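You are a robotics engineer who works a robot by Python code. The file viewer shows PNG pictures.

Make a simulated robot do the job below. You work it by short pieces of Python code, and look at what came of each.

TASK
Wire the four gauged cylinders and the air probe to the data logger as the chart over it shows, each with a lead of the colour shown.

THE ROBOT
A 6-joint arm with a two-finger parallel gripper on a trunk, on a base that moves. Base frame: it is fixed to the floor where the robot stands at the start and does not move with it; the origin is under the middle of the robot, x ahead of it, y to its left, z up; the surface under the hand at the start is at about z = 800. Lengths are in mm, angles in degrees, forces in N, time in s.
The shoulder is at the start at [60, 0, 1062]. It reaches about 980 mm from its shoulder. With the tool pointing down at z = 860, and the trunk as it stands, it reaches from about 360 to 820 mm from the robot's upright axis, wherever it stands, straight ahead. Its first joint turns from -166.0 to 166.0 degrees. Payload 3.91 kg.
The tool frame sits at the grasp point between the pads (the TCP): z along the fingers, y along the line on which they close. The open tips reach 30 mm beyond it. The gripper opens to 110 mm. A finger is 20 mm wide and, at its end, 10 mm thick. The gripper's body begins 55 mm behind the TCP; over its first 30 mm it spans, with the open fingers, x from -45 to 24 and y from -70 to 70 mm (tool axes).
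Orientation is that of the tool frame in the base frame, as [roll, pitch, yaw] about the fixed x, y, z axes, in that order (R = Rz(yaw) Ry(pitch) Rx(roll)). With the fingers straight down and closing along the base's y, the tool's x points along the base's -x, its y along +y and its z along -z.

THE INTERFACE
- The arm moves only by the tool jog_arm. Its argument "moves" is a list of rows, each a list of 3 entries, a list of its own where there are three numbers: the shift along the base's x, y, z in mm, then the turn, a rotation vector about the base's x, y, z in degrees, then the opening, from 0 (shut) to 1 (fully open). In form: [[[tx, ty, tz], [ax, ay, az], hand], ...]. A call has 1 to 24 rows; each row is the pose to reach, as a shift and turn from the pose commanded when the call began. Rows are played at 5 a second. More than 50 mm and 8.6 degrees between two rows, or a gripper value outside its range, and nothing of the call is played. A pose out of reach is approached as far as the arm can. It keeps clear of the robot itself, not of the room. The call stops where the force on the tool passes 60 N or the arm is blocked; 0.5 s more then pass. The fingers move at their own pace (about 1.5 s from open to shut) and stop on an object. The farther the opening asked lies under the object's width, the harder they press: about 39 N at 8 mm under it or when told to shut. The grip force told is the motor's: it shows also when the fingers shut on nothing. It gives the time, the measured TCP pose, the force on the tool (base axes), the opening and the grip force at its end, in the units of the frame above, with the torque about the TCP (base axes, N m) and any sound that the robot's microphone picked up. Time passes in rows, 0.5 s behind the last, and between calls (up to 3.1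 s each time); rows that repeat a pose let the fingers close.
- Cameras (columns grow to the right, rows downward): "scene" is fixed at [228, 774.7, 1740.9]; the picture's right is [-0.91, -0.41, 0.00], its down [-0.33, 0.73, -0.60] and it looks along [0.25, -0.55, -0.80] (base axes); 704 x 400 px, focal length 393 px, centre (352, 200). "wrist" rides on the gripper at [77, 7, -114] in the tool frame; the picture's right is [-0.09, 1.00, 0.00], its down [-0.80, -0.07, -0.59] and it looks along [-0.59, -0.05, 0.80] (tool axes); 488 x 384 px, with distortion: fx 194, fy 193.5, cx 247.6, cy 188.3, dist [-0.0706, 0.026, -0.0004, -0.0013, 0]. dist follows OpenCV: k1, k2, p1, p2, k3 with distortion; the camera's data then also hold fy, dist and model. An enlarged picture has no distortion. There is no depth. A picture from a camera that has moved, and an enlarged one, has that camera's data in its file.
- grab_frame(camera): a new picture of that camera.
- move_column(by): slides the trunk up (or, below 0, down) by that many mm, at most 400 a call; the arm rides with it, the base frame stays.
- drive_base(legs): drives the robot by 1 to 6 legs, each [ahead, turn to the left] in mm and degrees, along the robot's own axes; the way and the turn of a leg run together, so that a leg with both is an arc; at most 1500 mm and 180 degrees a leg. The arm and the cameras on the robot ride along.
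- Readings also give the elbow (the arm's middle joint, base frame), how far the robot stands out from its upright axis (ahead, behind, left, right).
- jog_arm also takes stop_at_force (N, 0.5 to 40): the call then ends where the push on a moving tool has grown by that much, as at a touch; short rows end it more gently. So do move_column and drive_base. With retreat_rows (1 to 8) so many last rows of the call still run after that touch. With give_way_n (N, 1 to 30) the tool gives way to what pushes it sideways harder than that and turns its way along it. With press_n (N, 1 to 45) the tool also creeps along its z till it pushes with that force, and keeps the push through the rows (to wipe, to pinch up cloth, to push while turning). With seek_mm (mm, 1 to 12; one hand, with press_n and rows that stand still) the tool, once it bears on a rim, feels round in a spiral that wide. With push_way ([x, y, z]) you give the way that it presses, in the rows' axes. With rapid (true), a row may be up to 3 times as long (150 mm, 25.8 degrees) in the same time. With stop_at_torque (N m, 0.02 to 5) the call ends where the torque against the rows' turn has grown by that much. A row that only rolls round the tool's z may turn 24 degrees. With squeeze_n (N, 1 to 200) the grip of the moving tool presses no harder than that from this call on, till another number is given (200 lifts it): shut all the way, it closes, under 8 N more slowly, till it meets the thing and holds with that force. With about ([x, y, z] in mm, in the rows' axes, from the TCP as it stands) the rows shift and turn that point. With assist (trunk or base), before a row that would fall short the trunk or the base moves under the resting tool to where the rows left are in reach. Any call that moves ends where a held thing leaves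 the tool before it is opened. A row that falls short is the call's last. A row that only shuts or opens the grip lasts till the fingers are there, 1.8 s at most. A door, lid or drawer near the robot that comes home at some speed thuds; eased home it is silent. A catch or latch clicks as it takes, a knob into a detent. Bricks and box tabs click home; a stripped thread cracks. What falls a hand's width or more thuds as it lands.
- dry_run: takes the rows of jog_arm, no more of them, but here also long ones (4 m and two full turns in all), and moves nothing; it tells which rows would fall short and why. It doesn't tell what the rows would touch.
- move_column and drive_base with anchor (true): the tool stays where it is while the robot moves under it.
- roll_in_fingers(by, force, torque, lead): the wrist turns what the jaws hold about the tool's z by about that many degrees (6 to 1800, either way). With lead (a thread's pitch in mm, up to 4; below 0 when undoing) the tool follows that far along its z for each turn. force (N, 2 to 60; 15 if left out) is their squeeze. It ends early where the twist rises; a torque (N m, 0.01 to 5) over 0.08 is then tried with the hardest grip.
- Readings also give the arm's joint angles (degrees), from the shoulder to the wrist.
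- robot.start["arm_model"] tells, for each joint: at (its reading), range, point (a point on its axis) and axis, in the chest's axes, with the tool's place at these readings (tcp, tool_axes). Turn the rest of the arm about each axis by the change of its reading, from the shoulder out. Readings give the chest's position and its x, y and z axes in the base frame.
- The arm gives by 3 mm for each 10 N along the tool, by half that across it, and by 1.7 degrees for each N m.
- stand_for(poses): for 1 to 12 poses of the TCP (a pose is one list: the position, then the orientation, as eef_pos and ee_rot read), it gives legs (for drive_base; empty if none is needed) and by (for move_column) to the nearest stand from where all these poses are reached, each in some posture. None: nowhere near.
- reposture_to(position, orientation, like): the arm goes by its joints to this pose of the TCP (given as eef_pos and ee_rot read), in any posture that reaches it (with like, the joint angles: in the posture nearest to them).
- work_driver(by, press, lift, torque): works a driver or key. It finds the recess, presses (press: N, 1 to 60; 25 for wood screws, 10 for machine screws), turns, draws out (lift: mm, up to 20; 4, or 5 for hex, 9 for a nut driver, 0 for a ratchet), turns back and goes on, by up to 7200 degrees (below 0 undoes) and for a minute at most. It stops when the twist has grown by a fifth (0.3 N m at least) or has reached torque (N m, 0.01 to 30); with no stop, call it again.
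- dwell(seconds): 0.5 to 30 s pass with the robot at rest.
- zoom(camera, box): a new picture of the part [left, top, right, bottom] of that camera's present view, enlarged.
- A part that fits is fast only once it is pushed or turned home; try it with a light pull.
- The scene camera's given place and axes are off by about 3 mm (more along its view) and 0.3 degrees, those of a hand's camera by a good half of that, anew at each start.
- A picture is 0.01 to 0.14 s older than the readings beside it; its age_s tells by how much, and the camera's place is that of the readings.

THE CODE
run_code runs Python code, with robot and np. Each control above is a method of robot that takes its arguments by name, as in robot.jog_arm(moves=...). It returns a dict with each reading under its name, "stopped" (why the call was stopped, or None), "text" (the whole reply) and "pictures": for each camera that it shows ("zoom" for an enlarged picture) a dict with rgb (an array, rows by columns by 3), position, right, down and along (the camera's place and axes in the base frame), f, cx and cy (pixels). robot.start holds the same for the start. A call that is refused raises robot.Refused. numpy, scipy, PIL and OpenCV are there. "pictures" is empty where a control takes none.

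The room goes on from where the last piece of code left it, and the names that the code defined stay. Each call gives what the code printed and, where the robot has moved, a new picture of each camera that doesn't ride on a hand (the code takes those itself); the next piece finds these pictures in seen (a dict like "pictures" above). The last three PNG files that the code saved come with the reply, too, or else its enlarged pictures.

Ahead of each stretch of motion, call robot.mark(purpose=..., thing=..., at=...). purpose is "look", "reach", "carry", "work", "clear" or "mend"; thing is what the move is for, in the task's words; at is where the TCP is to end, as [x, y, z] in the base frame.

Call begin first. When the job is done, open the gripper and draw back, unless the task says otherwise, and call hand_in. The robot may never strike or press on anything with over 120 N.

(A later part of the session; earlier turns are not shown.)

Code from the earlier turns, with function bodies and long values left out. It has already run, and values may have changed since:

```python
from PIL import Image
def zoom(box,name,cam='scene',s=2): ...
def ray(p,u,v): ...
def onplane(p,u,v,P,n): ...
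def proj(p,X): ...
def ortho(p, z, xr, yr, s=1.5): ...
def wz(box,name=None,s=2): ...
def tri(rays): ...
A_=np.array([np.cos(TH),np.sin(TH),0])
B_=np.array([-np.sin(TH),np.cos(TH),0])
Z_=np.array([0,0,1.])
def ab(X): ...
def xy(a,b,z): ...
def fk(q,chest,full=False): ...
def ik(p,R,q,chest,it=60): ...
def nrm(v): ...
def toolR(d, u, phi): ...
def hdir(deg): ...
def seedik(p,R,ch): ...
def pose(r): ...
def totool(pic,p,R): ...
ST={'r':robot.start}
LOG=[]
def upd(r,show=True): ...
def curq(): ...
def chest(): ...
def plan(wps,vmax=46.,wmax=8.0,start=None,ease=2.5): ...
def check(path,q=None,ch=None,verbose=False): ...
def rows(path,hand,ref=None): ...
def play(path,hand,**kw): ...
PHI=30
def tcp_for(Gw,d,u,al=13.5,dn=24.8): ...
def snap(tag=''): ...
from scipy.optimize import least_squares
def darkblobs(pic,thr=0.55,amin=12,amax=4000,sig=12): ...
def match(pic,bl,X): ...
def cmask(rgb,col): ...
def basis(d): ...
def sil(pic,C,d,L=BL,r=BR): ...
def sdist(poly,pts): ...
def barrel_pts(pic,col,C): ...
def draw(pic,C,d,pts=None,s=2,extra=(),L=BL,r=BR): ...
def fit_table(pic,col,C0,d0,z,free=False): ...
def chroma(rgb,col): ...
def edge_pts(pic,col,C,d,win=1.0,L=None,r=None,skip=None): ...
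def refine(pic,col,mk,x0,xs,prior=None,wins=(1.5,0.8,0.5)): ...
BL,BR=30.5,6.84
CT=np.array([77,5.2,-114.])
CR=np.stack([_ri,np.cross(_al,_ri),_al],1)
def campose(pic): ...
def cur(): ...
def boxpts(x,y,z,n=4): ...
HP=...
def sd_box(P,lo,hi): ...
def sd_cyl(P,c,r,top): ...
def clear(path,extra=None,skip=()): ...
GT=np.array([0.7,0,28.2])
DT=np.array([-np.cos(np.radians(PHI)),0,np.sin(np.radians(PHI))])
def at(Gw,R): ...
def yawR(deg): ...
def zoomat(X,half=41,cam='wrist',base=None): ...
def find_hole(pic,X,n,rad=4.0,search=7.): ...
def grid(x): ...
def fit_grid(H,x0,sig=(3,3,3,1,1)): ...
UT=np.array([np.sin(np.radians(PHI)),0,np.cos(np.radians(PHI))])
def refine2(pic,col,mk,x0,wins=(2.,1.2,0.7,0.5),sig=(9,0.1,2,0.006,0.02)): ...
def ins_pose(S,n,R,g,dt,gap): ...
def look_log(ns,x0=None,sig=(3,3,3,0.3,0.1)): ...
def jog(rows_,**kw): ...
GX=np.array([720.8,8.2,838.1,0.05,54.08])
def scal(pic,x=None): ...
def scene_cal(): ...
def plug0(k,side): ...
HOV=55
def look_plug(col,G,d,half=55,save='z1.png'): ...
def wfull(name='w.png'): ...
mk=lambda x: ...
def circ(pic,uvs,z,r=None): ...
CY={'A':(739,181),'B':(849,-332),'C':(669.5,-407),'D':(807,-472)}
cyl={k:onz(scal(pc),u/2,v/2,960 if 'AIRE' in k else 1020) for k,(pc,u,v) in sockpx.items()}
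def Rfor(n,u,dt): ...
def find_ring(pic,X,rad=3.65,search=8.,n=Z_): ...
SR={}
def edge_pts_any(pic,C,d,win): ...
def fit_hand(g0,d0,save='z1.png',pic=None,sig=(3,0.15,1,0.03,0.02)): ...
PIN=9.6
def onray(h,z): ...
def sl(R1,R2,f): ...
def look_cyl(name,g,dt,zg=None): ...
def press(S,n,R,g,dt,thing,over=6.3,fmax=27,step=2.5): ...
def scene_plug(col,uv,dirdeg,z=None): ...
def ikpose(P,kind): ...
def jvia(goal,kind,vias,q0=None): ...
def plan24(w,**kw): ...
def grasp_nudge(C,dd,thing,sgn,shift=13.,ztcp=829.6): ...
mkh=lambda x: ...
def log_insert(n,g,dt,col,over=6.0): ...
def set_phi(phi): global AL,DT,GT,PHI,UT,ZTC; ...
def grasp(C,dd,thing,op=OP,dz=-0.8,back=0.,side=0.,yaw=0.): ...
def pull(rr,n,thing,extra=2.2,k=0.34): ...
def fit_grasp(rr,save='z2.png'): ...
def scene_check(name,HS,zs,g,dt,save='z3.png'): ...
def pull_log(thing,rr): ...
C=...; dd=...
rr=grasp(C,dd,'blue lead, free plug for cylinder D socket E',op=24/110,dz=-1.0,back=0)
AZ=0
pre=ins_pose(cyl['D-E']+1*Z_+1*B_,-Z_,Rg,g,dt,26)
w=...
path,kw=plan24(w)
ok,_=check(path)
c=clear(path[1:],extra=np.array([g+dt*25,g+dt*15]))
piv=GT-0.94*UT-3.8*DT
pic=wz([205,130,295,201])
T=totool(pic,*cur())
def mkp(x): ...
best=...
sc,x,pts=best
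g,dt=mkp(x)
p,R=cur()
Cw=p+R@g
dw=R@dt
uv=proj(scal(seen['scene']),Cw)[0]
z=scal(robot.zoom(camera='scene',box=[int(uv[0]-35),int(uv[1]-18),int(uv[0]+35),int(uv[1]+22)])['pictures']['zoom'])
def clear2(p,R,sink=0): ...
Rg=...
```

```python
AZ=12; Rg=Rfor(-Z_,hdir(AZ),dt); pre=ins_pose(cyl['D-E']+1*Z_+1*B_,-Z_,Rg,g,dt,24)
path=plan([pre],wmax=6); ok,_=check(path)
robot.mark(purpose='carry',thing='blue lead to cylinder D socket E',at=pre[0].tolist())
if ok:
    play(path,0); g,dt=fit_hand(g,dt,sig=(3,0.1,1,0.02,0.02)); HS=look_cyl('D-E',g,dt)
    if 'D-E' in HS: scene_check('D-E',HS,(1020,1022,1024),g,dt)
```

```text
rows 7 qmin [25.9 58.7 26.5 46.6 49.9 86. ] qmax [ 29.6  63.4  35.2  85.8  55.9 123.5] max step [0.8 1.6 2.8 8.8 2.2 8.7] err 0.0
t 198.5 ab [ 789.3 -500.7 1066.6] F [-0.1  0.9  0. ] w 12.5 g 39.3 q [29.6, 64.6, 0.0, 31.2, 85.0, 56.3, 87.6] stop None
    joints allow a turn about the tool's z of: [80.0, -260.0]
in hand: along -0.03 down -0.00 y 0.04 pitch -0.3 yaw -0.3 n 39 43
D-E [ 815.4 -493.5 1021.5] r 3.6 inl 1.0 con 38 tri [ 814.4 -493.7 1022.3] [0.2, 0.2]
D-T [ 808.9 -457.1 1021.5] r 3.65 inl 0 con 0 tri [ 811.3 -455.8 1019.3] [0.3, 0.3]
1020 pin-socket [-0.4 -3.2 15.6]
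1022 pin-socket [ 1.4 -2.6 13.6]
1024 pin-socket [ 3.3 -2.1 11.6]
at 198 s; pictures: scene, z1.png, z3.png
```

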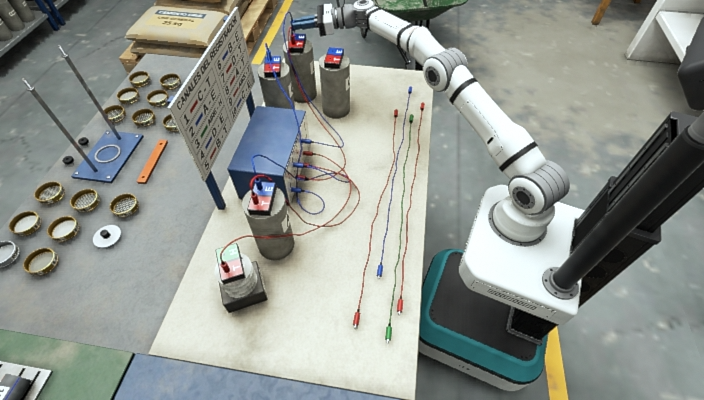

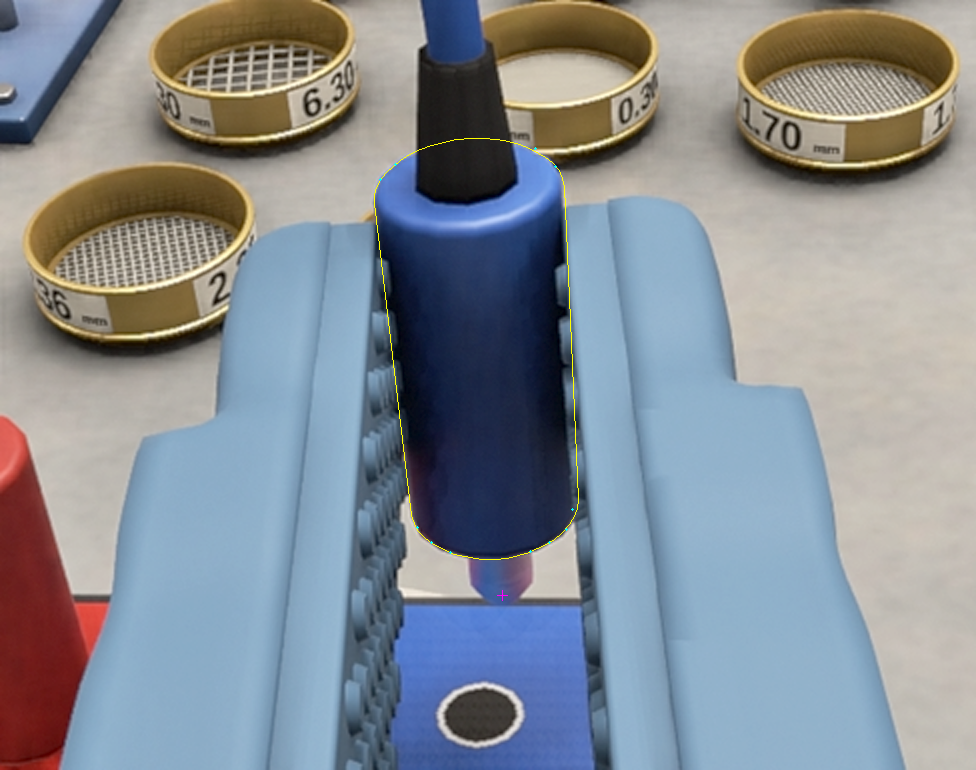

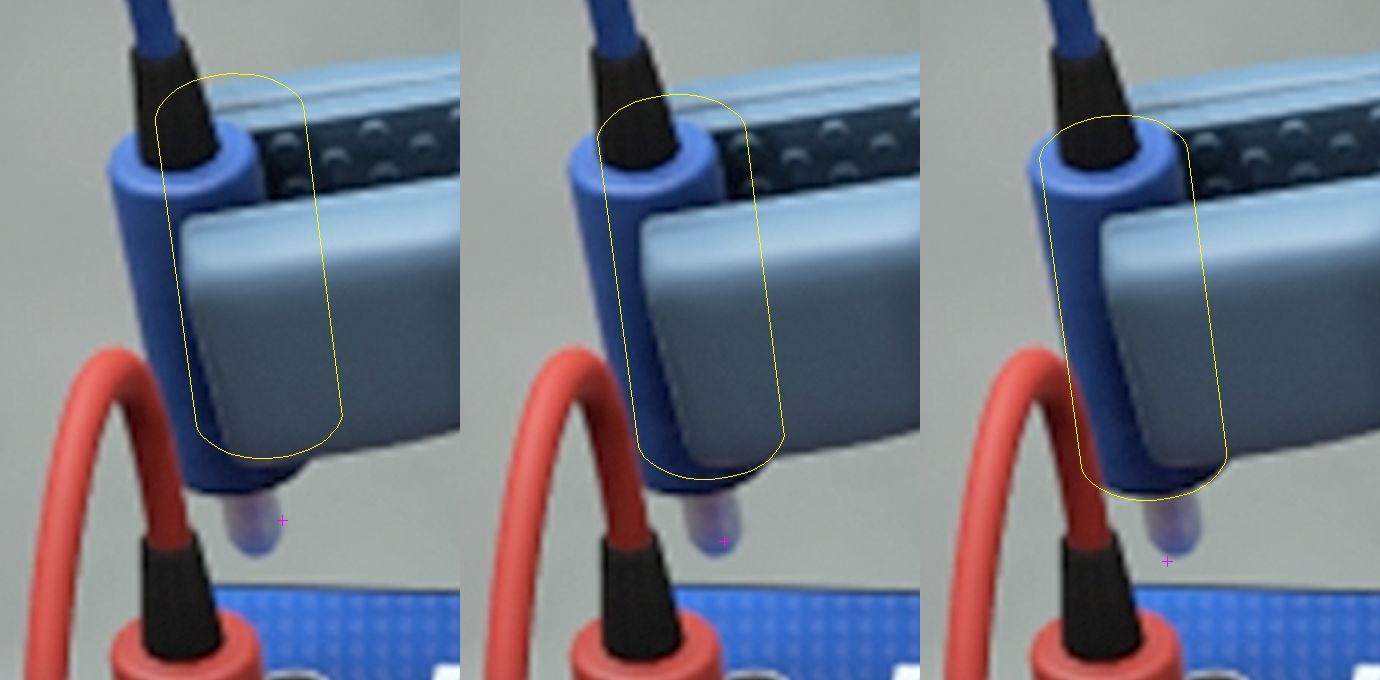

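```python
Rg=Rfor(-Z_,hdir(AZ),dt)
rr=press(onray(HS['D-E'],1023.3),-Z_,Rg,g,dt,'press blue plug into cylinder D socket E',over=15.5,fmax=25)
if rr['snap'] and not rr['stopped']: r2=pull(rr,-Z_,'the plug in cylinder D socket E',extra=3,k=rr['k'])
zoom([265,10,365,70],'z2.png'); wz([195,120,305,206],'z1.png'); zoom([260,60,440,230],'z3.png')
```

```text
gap 22.1 lat [-2.9  2.6  0. ] turn [-0.2 -0.6 -0.3]
t 201.8 ab [ 785.6 -498.1 1042.7] F [ 3.4 -4.6 21.2] w 12.5 g 39.0 q [29.5, 63.0, 0.0, 39.7, 92.7, 55.4, 76.6] stop None
    joints allow a turn about the tool's z of: [90.0, -250.0] | heard: snap
at [-0.1 -0.2 -1.5] snap True k 0.66
t 202.4 ab [ 785.5 -497.3 1043.1] F [ 1.  -2.2 -2.2] w 12.5 g 39.2 q [29.5, 62.6, 0.0, 38.8, 89.5, 55.3, 79.9] stop None
    joints allow a turn about the tool's z of: [90.0, -250.0]
pull force 2.2
z2.png {'f': 2620.0, 'cx': 598.7, 'cy': 1266.7} (400, 704, 3)
z3.png {'f': 924.7, 'cx': 356.7, 'cy': 329.4} (400, 704, 3)
at 202 s; pictures: scene, z2.png, z1.png, z3.png
```

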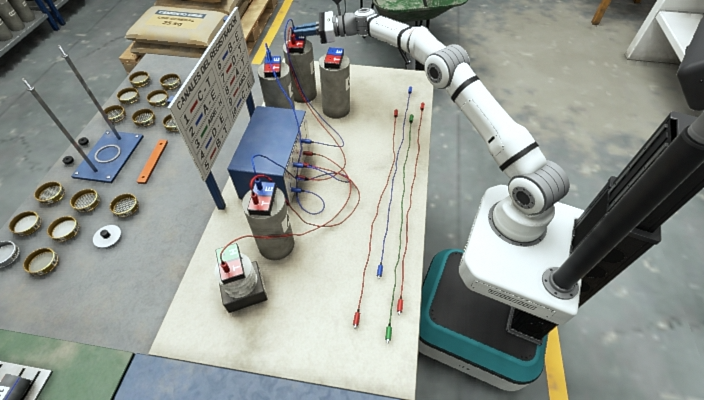

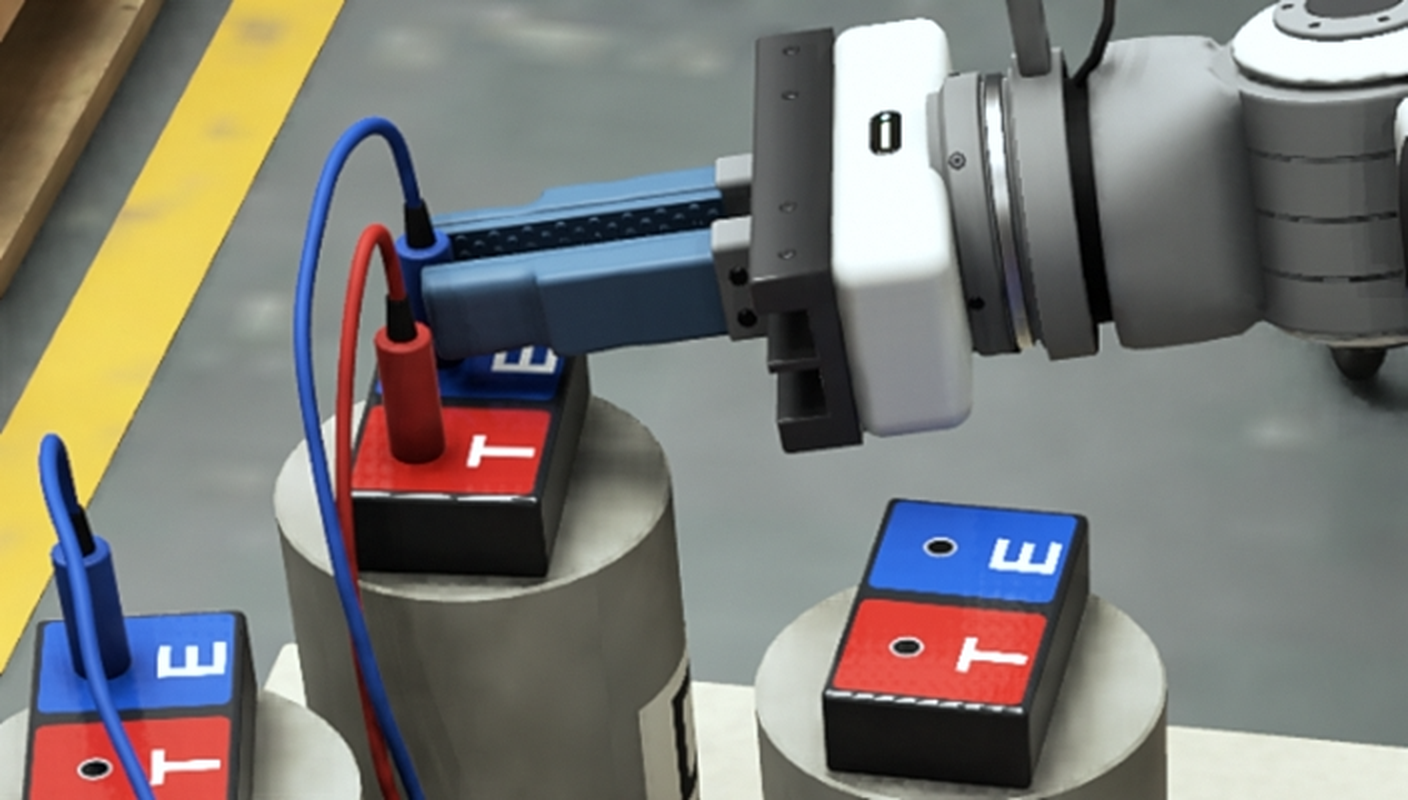

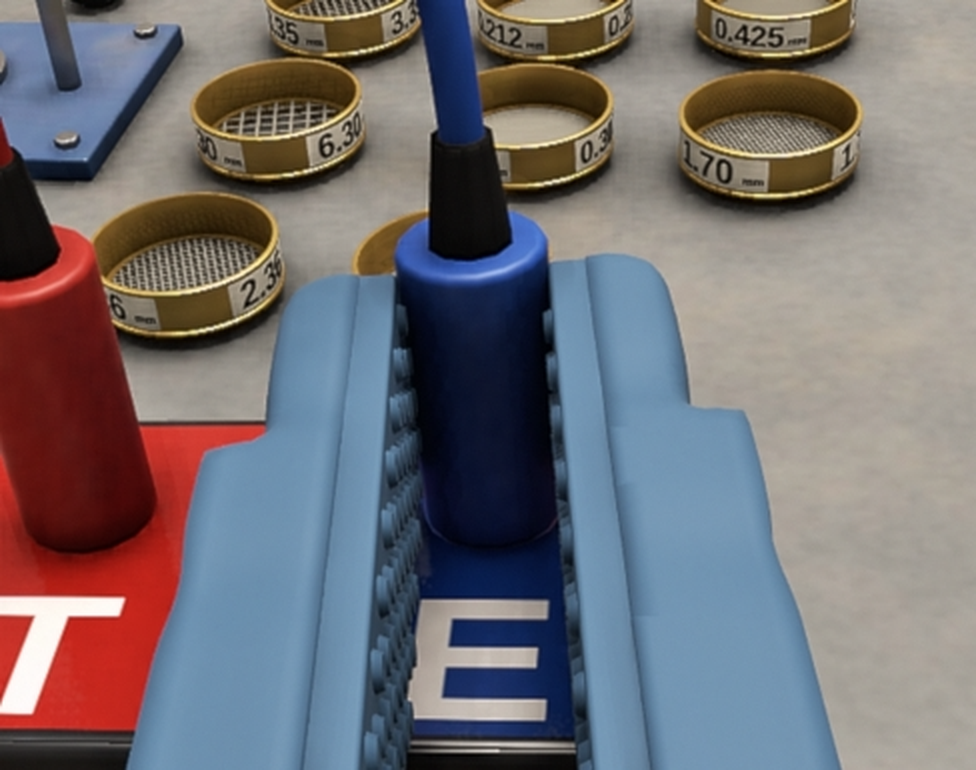

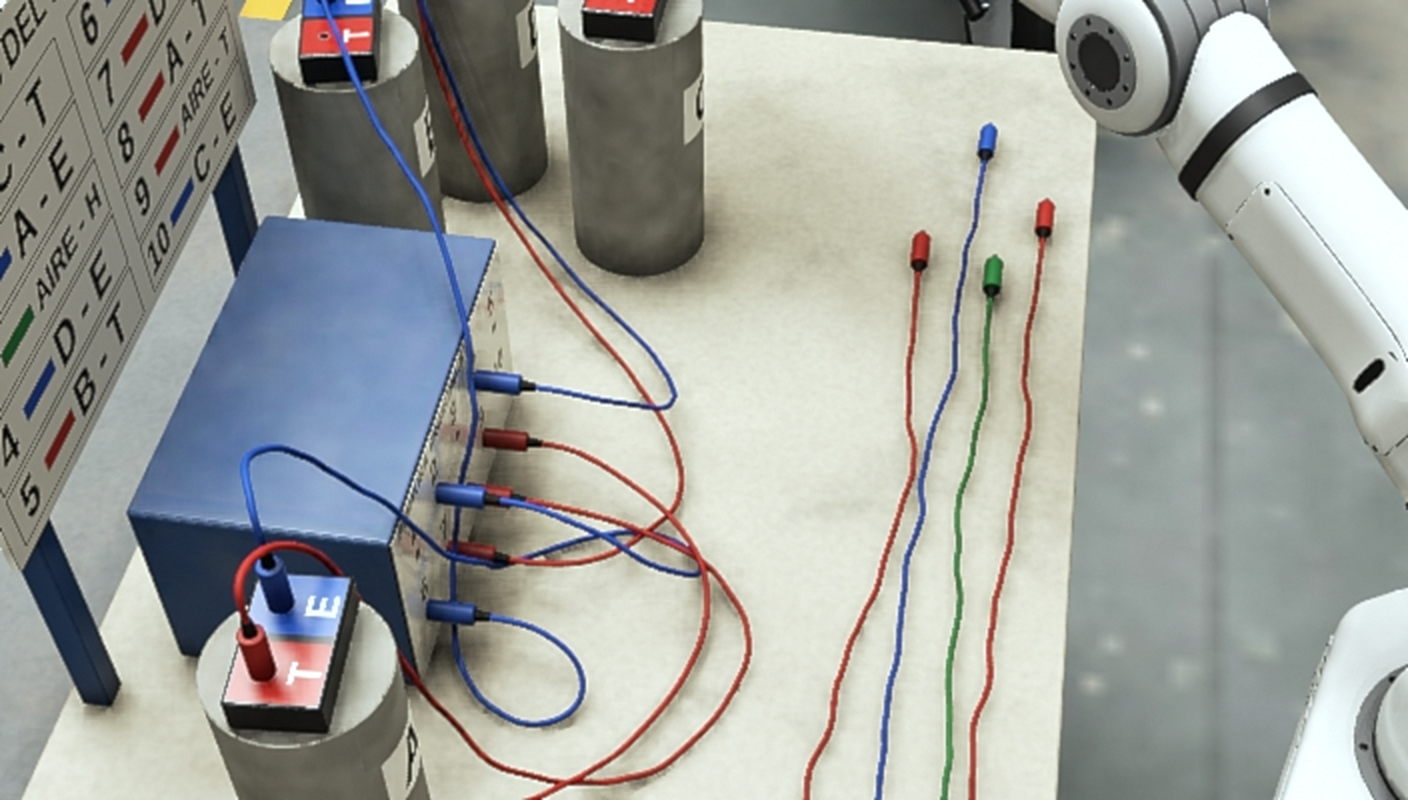

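```python
G,d=scene_plug('red',(395,113),-88)
p,R=cur(); hov=at(G+HOV*Z_+3*A_+2*B_,toolR(d,-Z_,PHI)); back=p-28*hdir(12)+30*Z_
w=[(back,R)]+jvia(hov,'R',[(xy(690,-505,1120),0.18),(xy(560,-470,1090),0.5),(xy(470,-420,980),0.83)])
path,kw=plan24(w); ok,_=check(path); c=clear(path[1:]); print([clear2(*P_)[0] for P_ in path[:6]])
if ok and c>8:
    robot.mark(purpose='clear',thing='plug in cylinder D socket E',at=back.tolist())
    jog([((0,0,0),24/110)])
    robot.mark(purpose='reach',thing='red lead, plug for cylinder C socket T',at=at(G,hov[1])[0].tolist())
    play(path,24/110,**kw); wfull(); C,dd=look_plug('red',G,d); zoom([255,10,365,72],'z3.png')
```

```text
scene plug [ 449.6 -414.8  807.3] dir -89 e 0.43
wmax 8.0
rows 21 qmin [ 20.5  21.   38.8 -46.   33.9  78.4] qmax [ 33.9  62.6 111.8  89.5  69.9  95.9] max step [ 1.6  4.2  6.4 10.7  4.8  6.3] err 0.0
clear [(39, ('body', 'C'), 0), (42, ('fing', 'D'), 0), (50, ('box', 'C'), 0), (64, ('fing', 'C'), 6), (68, ('wrist', 'C'), 0)]
[(18, 'body', 'Cbox'), (37, 'body', 'Cbox'), (66, 'body', 'Cbox'), (83, 'fing', 'Dbox'), (80, 'fing', 'Cbox'), (74, 'fing', 'Cbox')]
t 203.2 ab [ 787.  -496.3 1046.1] F [ 0.7  0.3 -0.5] w 24.5 g 0.1 q [29.4, 62.5, 0.0, 38.7, 89.2, 55.3, 80.3] stop None
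    mean force: [0.59, -0.48, -0.81] | joints allow a turn about the tool's z of: [90.0, -250.0]
t 207.8 ab [ 453.4 -397.6  884.7] F [-0.3 -0.   1. ] w 24.5 g 0.0 q [20.4, 24.2, 0.0, 111.9, -46.1, 34.0, 90.0] stop None
    joints allow a turn about the tool's z of: [80.0, -260.0]
plug [ 453.4 -413.   807.3] moved [3.9 1.8 0. ] dir -88.8 e 0.056 141
z3.png {'f': 2515.2, 'cx': 620.8, 'cy': 1217.6} (400, 704, 3)
at 208 s; pictures: scene, w.png, z1.png, z3.png
```

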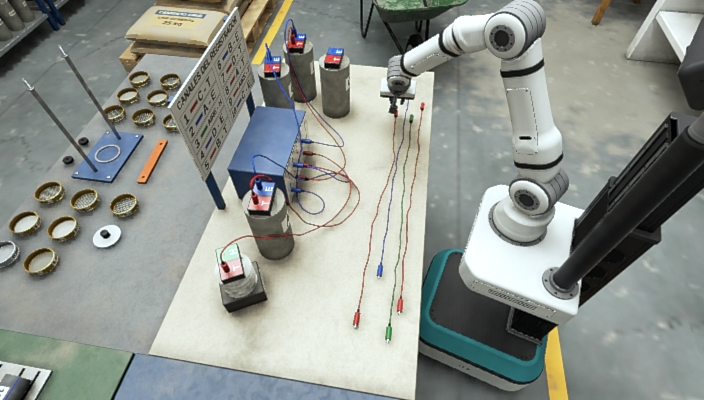

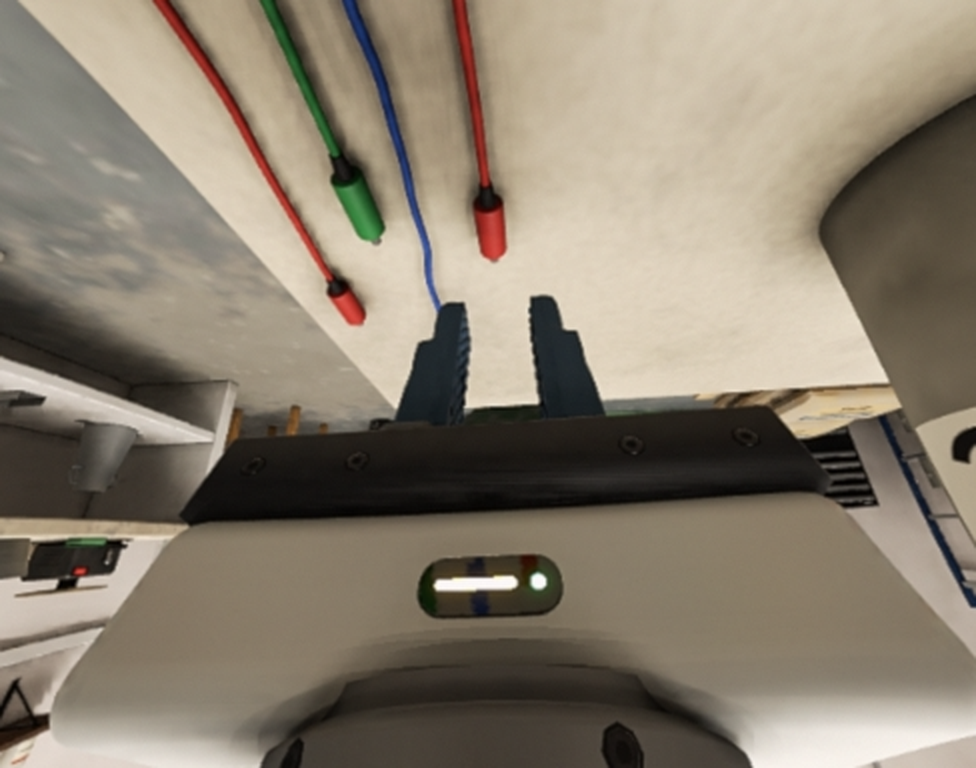

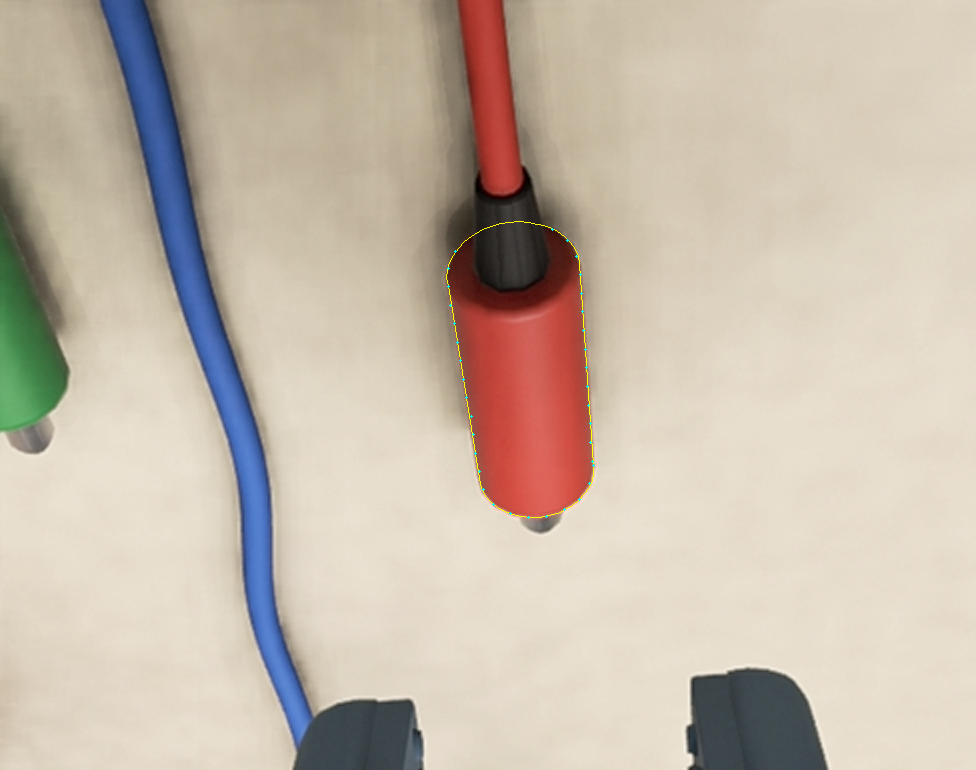

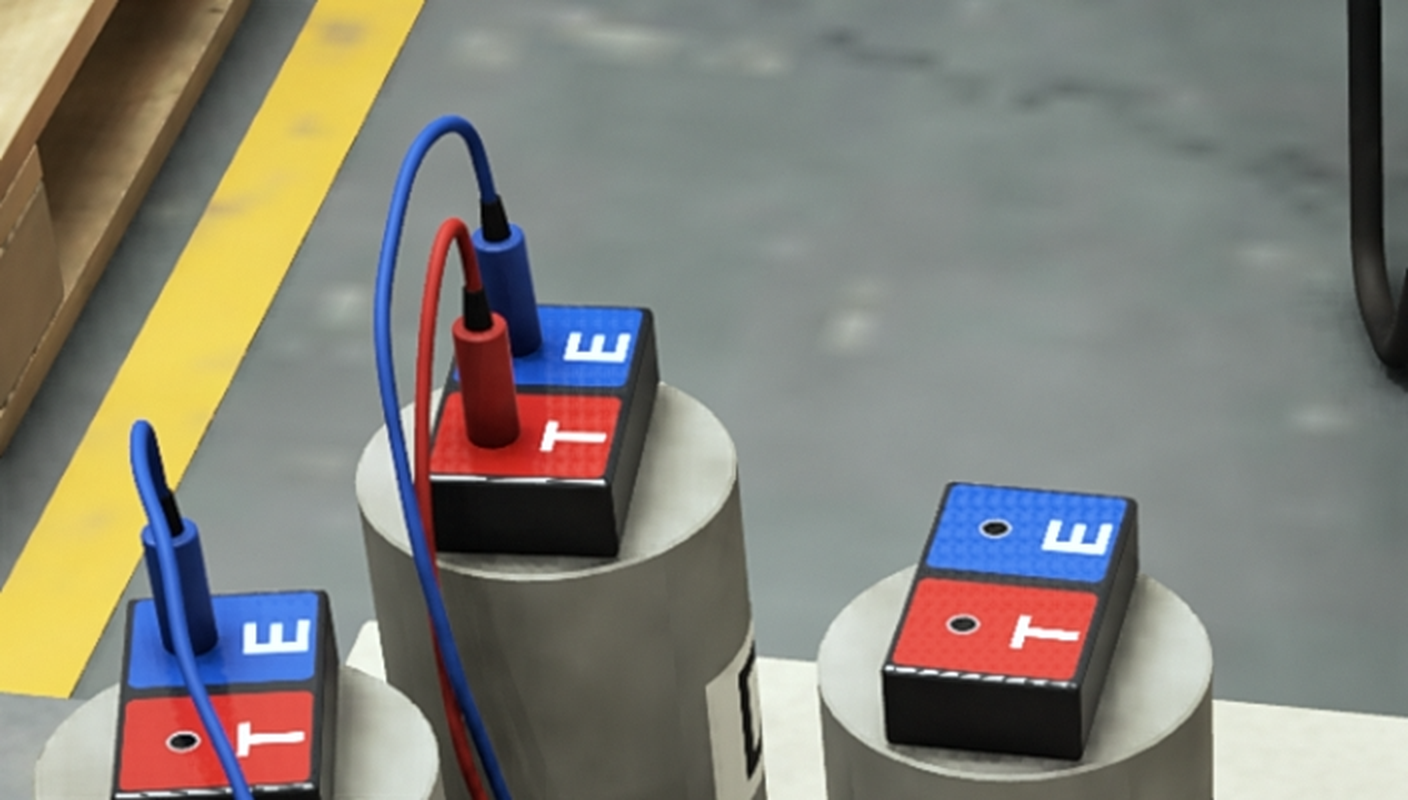

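```python
rr=grasp(C,dd,'red lead, plug for cylinder C socket T',op=24/110,dz=-1.3,back=-0.5)
g,dt=fit_grasp(rr)
p,R=cur(); AZ=0
Rg=Rfor(-Z_,hdir(AZ),dt); pre=ins_pose(cyl['C-T']+1*Z_+1*B_,-Z_,Rg,g,dt,26)
w=[(p+xy(3,8,42),R)]+jvia(pre,'cR',[(xy(490,-365,980),0.3),(xy(570,-368,1085),0.72),(pre[0]+xy(-16,3,18),0.97)])
path,kw=plan24(w); ok,_=check(path); c=clear(path[1:],extra=np.array([g+dt*25,g+dt*15]))
if ok and c>12 and (g-GT)@DT>-2.5 and 11.8<rr['width']<13.2:
    robot.mark(purpose='carry',thing='red lead to cylinder C socket T',at=pre[0].tolist())
    play(path,0,**kw); wfull(); g,dt=fit_hand(g,dt,sig=(3,0.1,1,0.02,0.02)); HS=look_cyl('C-T',g,dt)
    if 'C-T' in HS: scene_check('C-T',HS,(1020,1022,1024),g,dt)
```

```text
clear [(65, ('body', 'table'), 0), (66, ('cam', 'table'), 0), (98, ('box', 'table'), 0), (107, ('wrist', 'table'), 0), (112, ('body', 'C'), 0)]
t 209.9 ab [ 451.4 -400.1  830.5] F [0.7 0.1 3.8] w 12.3 g 39.4 q [20.6, 29.7, 0.0, 113.8, -55.4, 29.1, 100.8] stop None
    joints allow a turn about the tool's z of: [70.0, -270.0]
grasp off [-0.6  1.1  1.9]
F 3.8 h 0.6 dn -1.24
in hand: along -0.56 down -0.28 y -0.11 pitch -0.1 yaw 0.0 n 49 55
wmax 8.0
rows 19 qmin [ 18.6  17.5  87.7 -55.4  29.1  87.8] qmax [ 27.5  29.7 113.8  72.4  52.7 103.1] max step [ 0.9  3.4  2.8 10.5  4.6  5.3] err 0.0
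clear [(19, ('plug', 'C'), 17), (35, ('fing', 'C'), 17), (69, ('box', 'C'), 17), (70, ('body', 'C'), 17), (104, ('fing', 'D'), 17)]
t 214.2 ab [ 650.  -390.1 1075.4] F [-0.4 -0.6  0.4] w 12.3 g 39.0 q [26.9, 25.5, 0.0, 89.1, 71.9, 37.5, 88.0] stop None
    joints allow a turn about the tool's z of: [80.0, -260.0]
in hand: along -0.01 down 0.00 y -0.02 pitch -0.3 yaw -0.1 n 54 57
C-E [ 675.4 -430.6 1021.5] r 3.62 inl 1.0 con 18 tri [ 674.9 -430.4 1021.9] [0.3, 0.3]
C-T [ 675.3 -388.1 1021.5] r 3.57 inl 1.0 con 28 tri [ 674.8 -388.1 1022. ] [0.3, 0.3]
z by spacing 1021.9
1020 pin-socket [-3.1 -2.9 16.8]
1022 pin-socket [-2.1 -2.8 14.8]
1024 pin-socket [-1.2 -2.7 12.8]
at 214 s; pictures: scene, w.png, z1.png, z3.png
```

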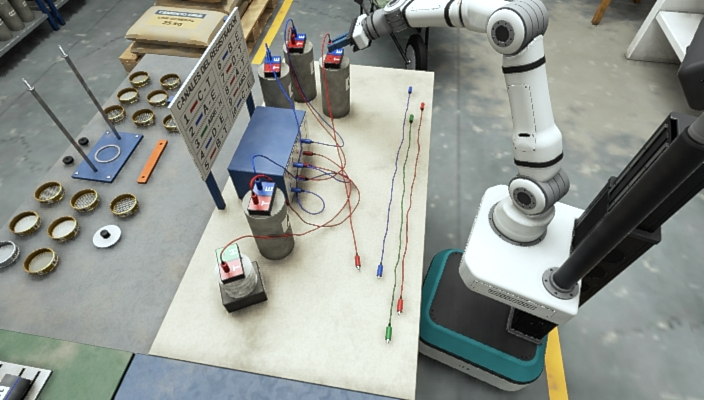

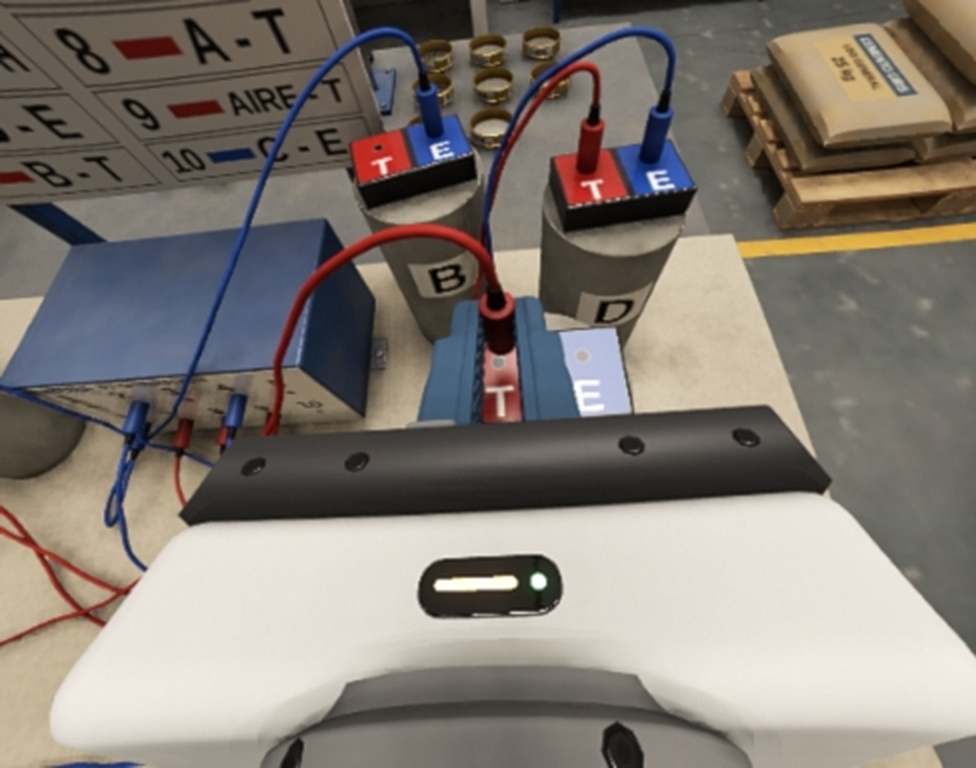

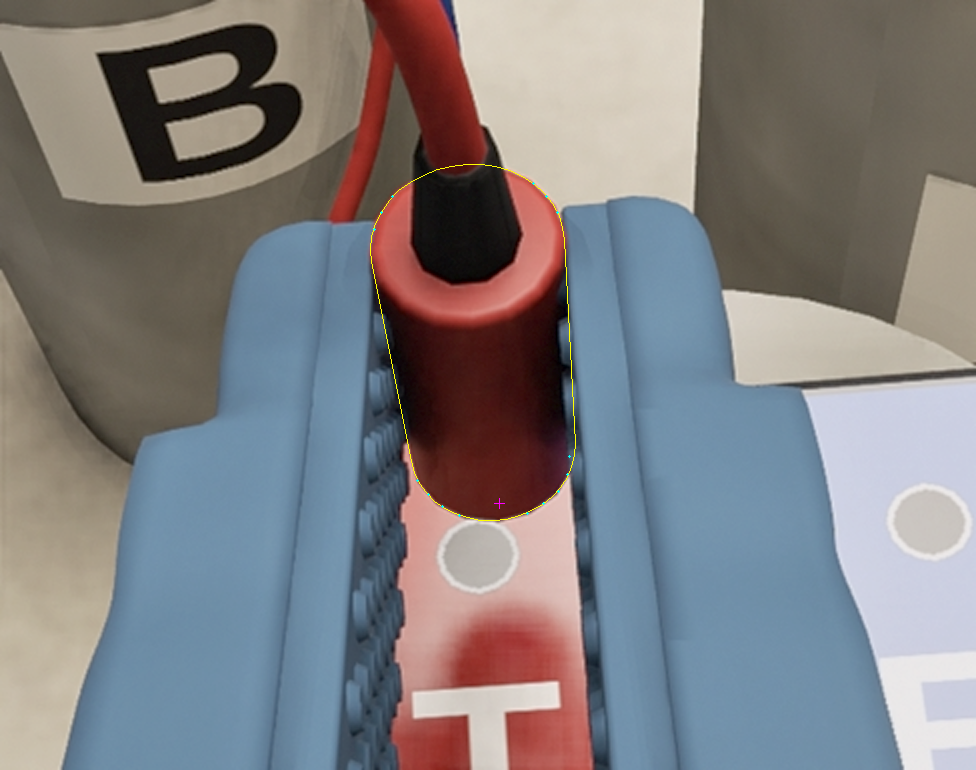

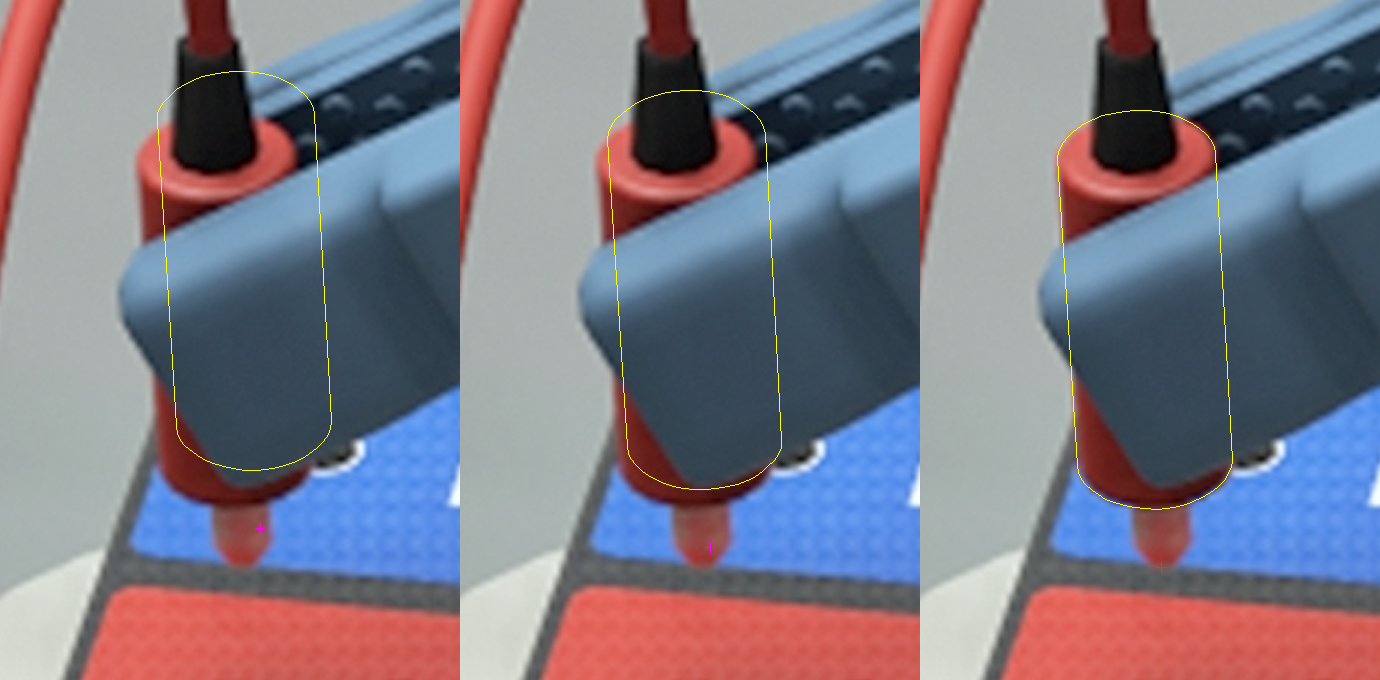

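```python
Rg=Rfor(-Z_,hdir(AZ),dt)
rr=press(onray(HS['C-T'],1023.7),-Z_,Rg,g,dt,'press red plug into cylinder C socket T',over=13.5)
if rr['snap'] and not rr['stopped']: r2=pull(rr,-Z_,'the plug in cylinder C socket T',extra=2.8,k=rr['k'])
G,d=scene_plug('red',(358,262),100)
zoom([270,110,410,290],'z3.png'); zs=zoom([275,150,345,200],'z2.png')
```

```text
gap 22.9 lat [0.9 2.8 0. ] turn [ 0.1 -0.6  0.1]
t 217.2 ab [ 650.7 -386.5 1051.9] F [ 5.   0.1 20.7] w 12.3 g 39.0 q [26.8, 26.6, 0.0, 92.7, 81.2, 36.2, 77.5] stop None
    joints allow a turn about the tool's z of: [90.0, -250.0] | heard: snap
at [-0.7 -0.3 -0.9] snap True k 0.61
t 218.1 ab [ 650.1 -387.  1052.4] F [ 0.2 -1.1 -7.8] w 12.3 g 39.2 q [26.6, 26.3, 0.0, 91.7, 76.5, 36.2, 82.2] stop None
    joints allow a turn about the tool's z of: [90.0, -250.0]
pull force 7.8
scene plug [494.4 194.8 807.3] dir 105 e 0.27
z3.png {'f': 873.3, 'cx': 378.7, 'cy': 200.0} (400, 704, 3)
z2.png {'f': 3144.0, 'cx': 688.0, 'cy': 400.0} (400, 704, 3)
at 218 s; pictures: scene, z3.png, z2.png
```

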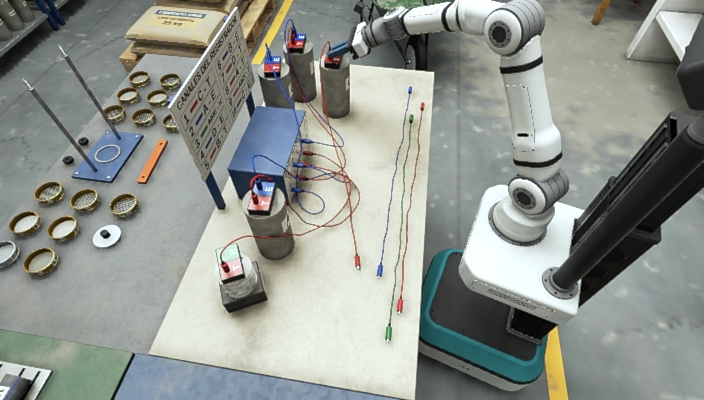

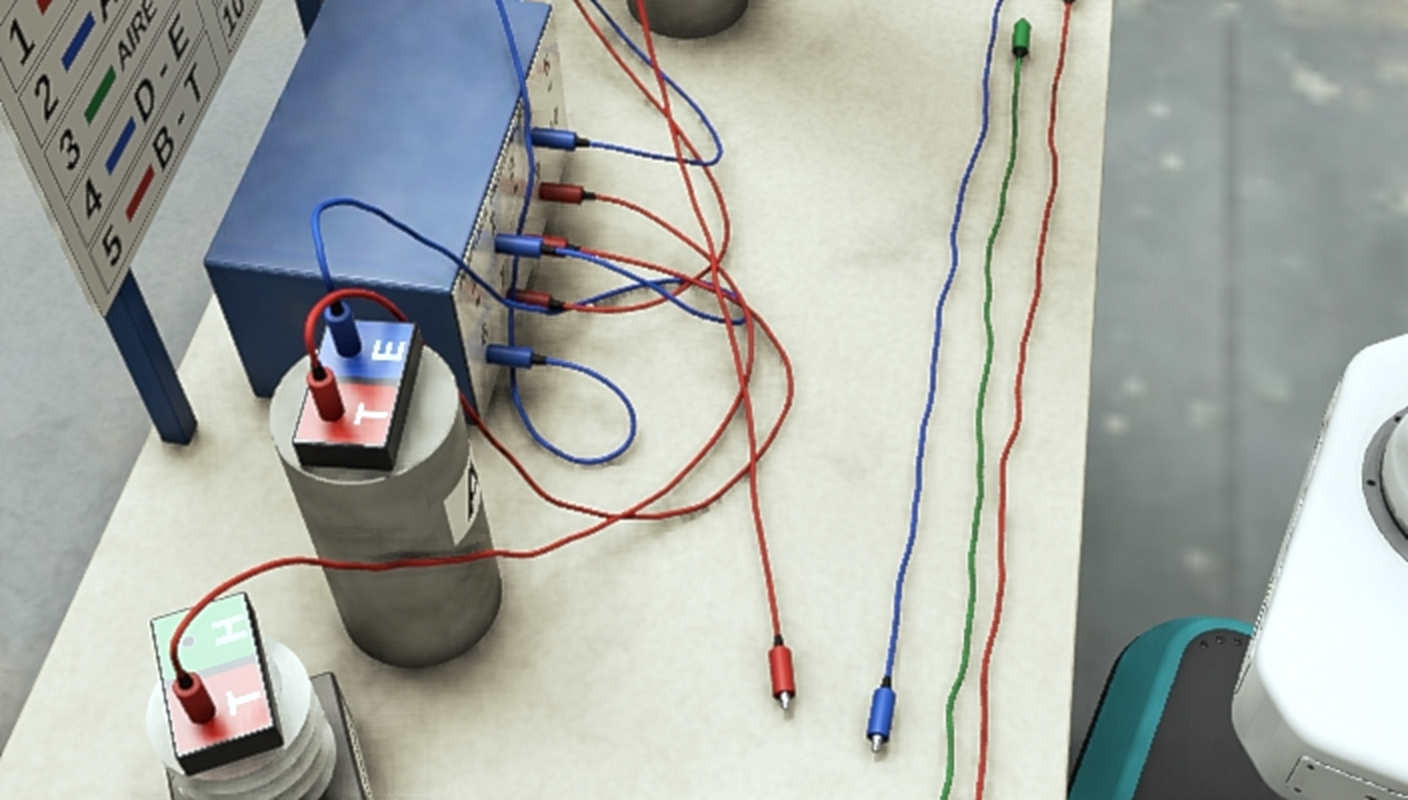

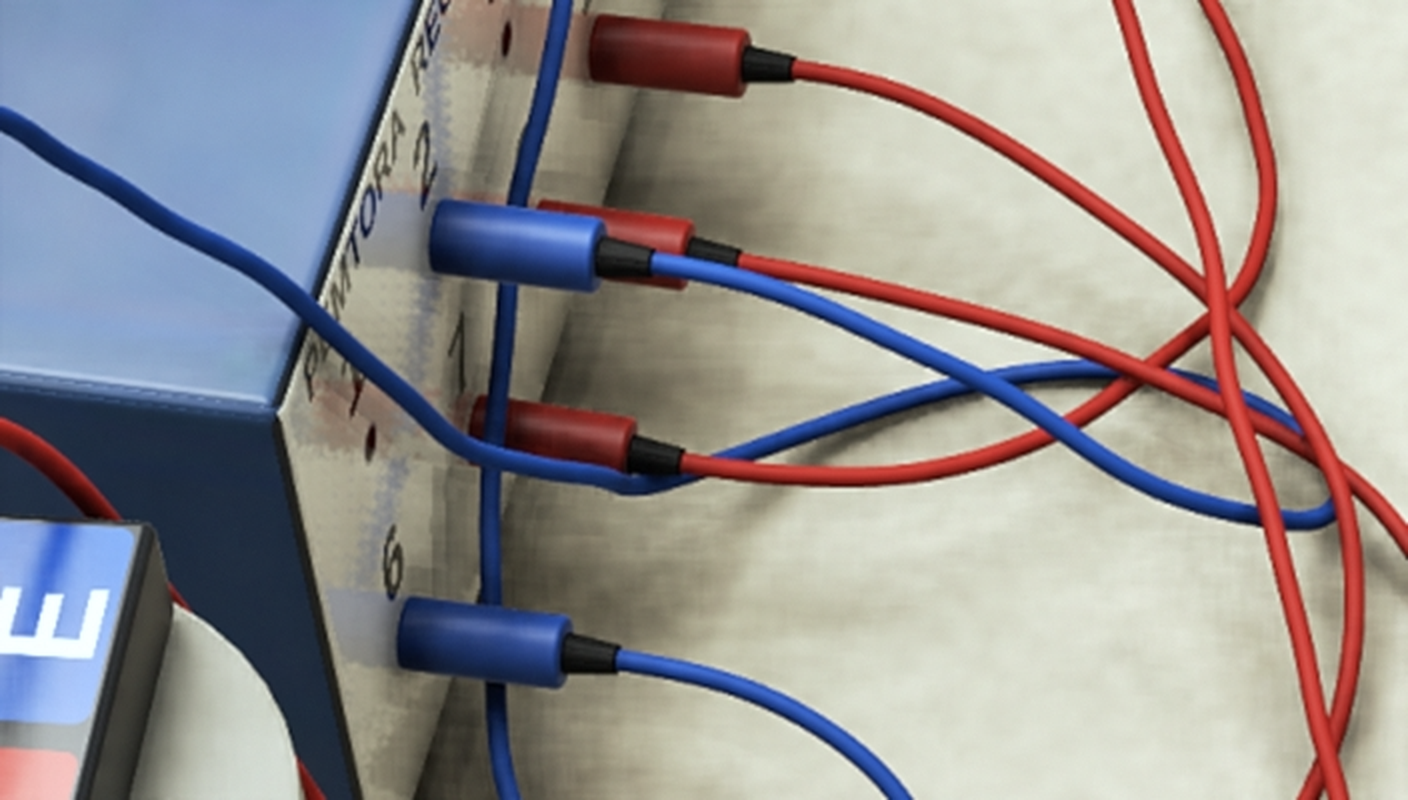

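```python
def picat(t):
    L=[l for l in LOG if l['time_s']==t][0]; p_,R_=pose(L); M=R_@CR
    return dict(ST['pic'],position=p_+R_@CT,right=M[:,0],down=M[:,1],along=M[:,2])
def curve3(pa,ca,pb,cb):
    cb=np.array(cb,float); t=np.linspace(0,len(cb)-1,300); cbi=np.stack([np.interp(t,np.arange(len(cb)),cb[:,i]) for i in(0,1)],1); rb=[ray(pb,*u) for u in cbi]; out=[]
    for u in ca:
        ra=ray(pa,*u); res=[tri([ra,r_]) for r_ in rb]; i=int(np.argmin([x[1][0] for x in res])); out.append(res[i][0]); print(u,ab(res[i][0]),res[i][1],i)
    return out
zc=scal(zs)
cb=np.array([(0,118),(130,200),(250,265),(330,330),(400,395),(465,448),(560,470),(630,487),(720,462),(850,415),(980,380)])/2
_=curve3(picat(179.7),np.array([(735,245),(770,292),(803,345),(832,398),(862,442),(905,530),(970,625)])/2,zc,cb)
print('socket1',ab(grid(GX)[0][1]))
_=curve3(picat(165.0),np.array([(740,325),(790,370),(825,425),(860,485),(910,560),(960,640)])/2,zc,cb)
```

```text
[367.5 122.5] [688.6 -24.3 849.2] [0.1, 0.1] 201
[385. 146.] [698.2  -8.9 871. ] [0.1, 0.1] 169
[401.5 172.5] [708.3   5.1 895.6] [0.1, 0.1] 137
[416. 199.] [715.1  14.5 921.1] [0.1, 0.1] 106
[431. 221.] [718.9  23.2 942. ] [0.1, 0.1] 85
[452.5 265. ] [734.   38.7 980.4] [0.0, 0.0] 40
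[485.  312.5] [ 746.1   57.2 1018.7] [0.1, 0.1] 6
socket1 [720.8   8.2 892.2]
[370.  162.5] [690.7 -33.9 837. ] [0.1, 0.1] 204
[395. 185.] [693.4 -17.3 859.3] [0.0, 0.0] 184
[412.5 212.5] [705.8  -1.8 881.6] [0.0, 0.0] 151
[430.  242.5] [712.9   8.6 907.2] [0.1, 0.1] 119
[455. 280.] [718.8  20.5 937.1] [0.1, 0.1] 88
[480. 320.] [727.4  31.7 965.4] [0.0, 0.0] 56
at 218 s; pictures: none, as the robot has not moved
```

```python
p,R=cur(); hov=at(G+HOV*Z_-4*B_,toolR(d,-Z_,PHI)); back=p-45*R[:,2]
w=[(back,R)]+jvia(hov,'L',[(xy(555,-330,1100),0.2),(xy(505,-170,1070),0.45),(xy(485,20,1000),0.7),(xy(492,145,930),0.92)])
path,kw=plan24(w); ok,_=check(path); c=clear(path[2:])
if ok and c>12:
    robot.mark(purpose='clear',thing='plug in cylinder C socket T',at=back.tolist())
    jog([(-3*Z_,24/110)]*2)
    robot.mark(purpose='reach',thing='red lead, free plug for logger channel 1',at=at(G,hov[1])[0].tolist())
    play(path,24/110,**kw); wfull(); C,dd=look_plug('red',G,d)
```

```text
wmax 14
rows 23 qmin [ -26.6    1.9   91.7   39.    36.2 -119.9] qmax [ 32.1  26.3 122.4  76.5  62.   82.5] max step [ 6.   4.9  4.2  4.   5.2 11.3] err 0.0
clear [(55, ('fing', 'C'), 0), (122, ('body', 'table'), 20), (123, ('cam', 'table'), 20), (125, ('body', 'C'), 0), (129, ('body', 'A'), 20)]
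t 218.9 ab [ 650.6 -386.7 1052.8] F [-0.2  0.5  0. ] w 24.3 g 0.0 q [26.6, 26.3, 0.0, 92.0, 77.8, 36.2, 81.1] stop None
    joints allow a turn about the tool's z of: [90.0, -250.0]
t 223.9 ab [499.2 178.  886.1] F [ 1.1 -0.1 -0.8] w 24.3 g 0.0 q [-26.4, 23.4, 0.0, 113.2, 39.5, 52.2, -120.5] stop None
    joints allow a turn about the tool's z of: [290.0, -50.0]
plug [495.1 191.8 807.3] moved [ 0.8 -3.   0. ] dir 104.4 e 0.053 141
at 224 s; pictures: scene, w.png, z1.png
```

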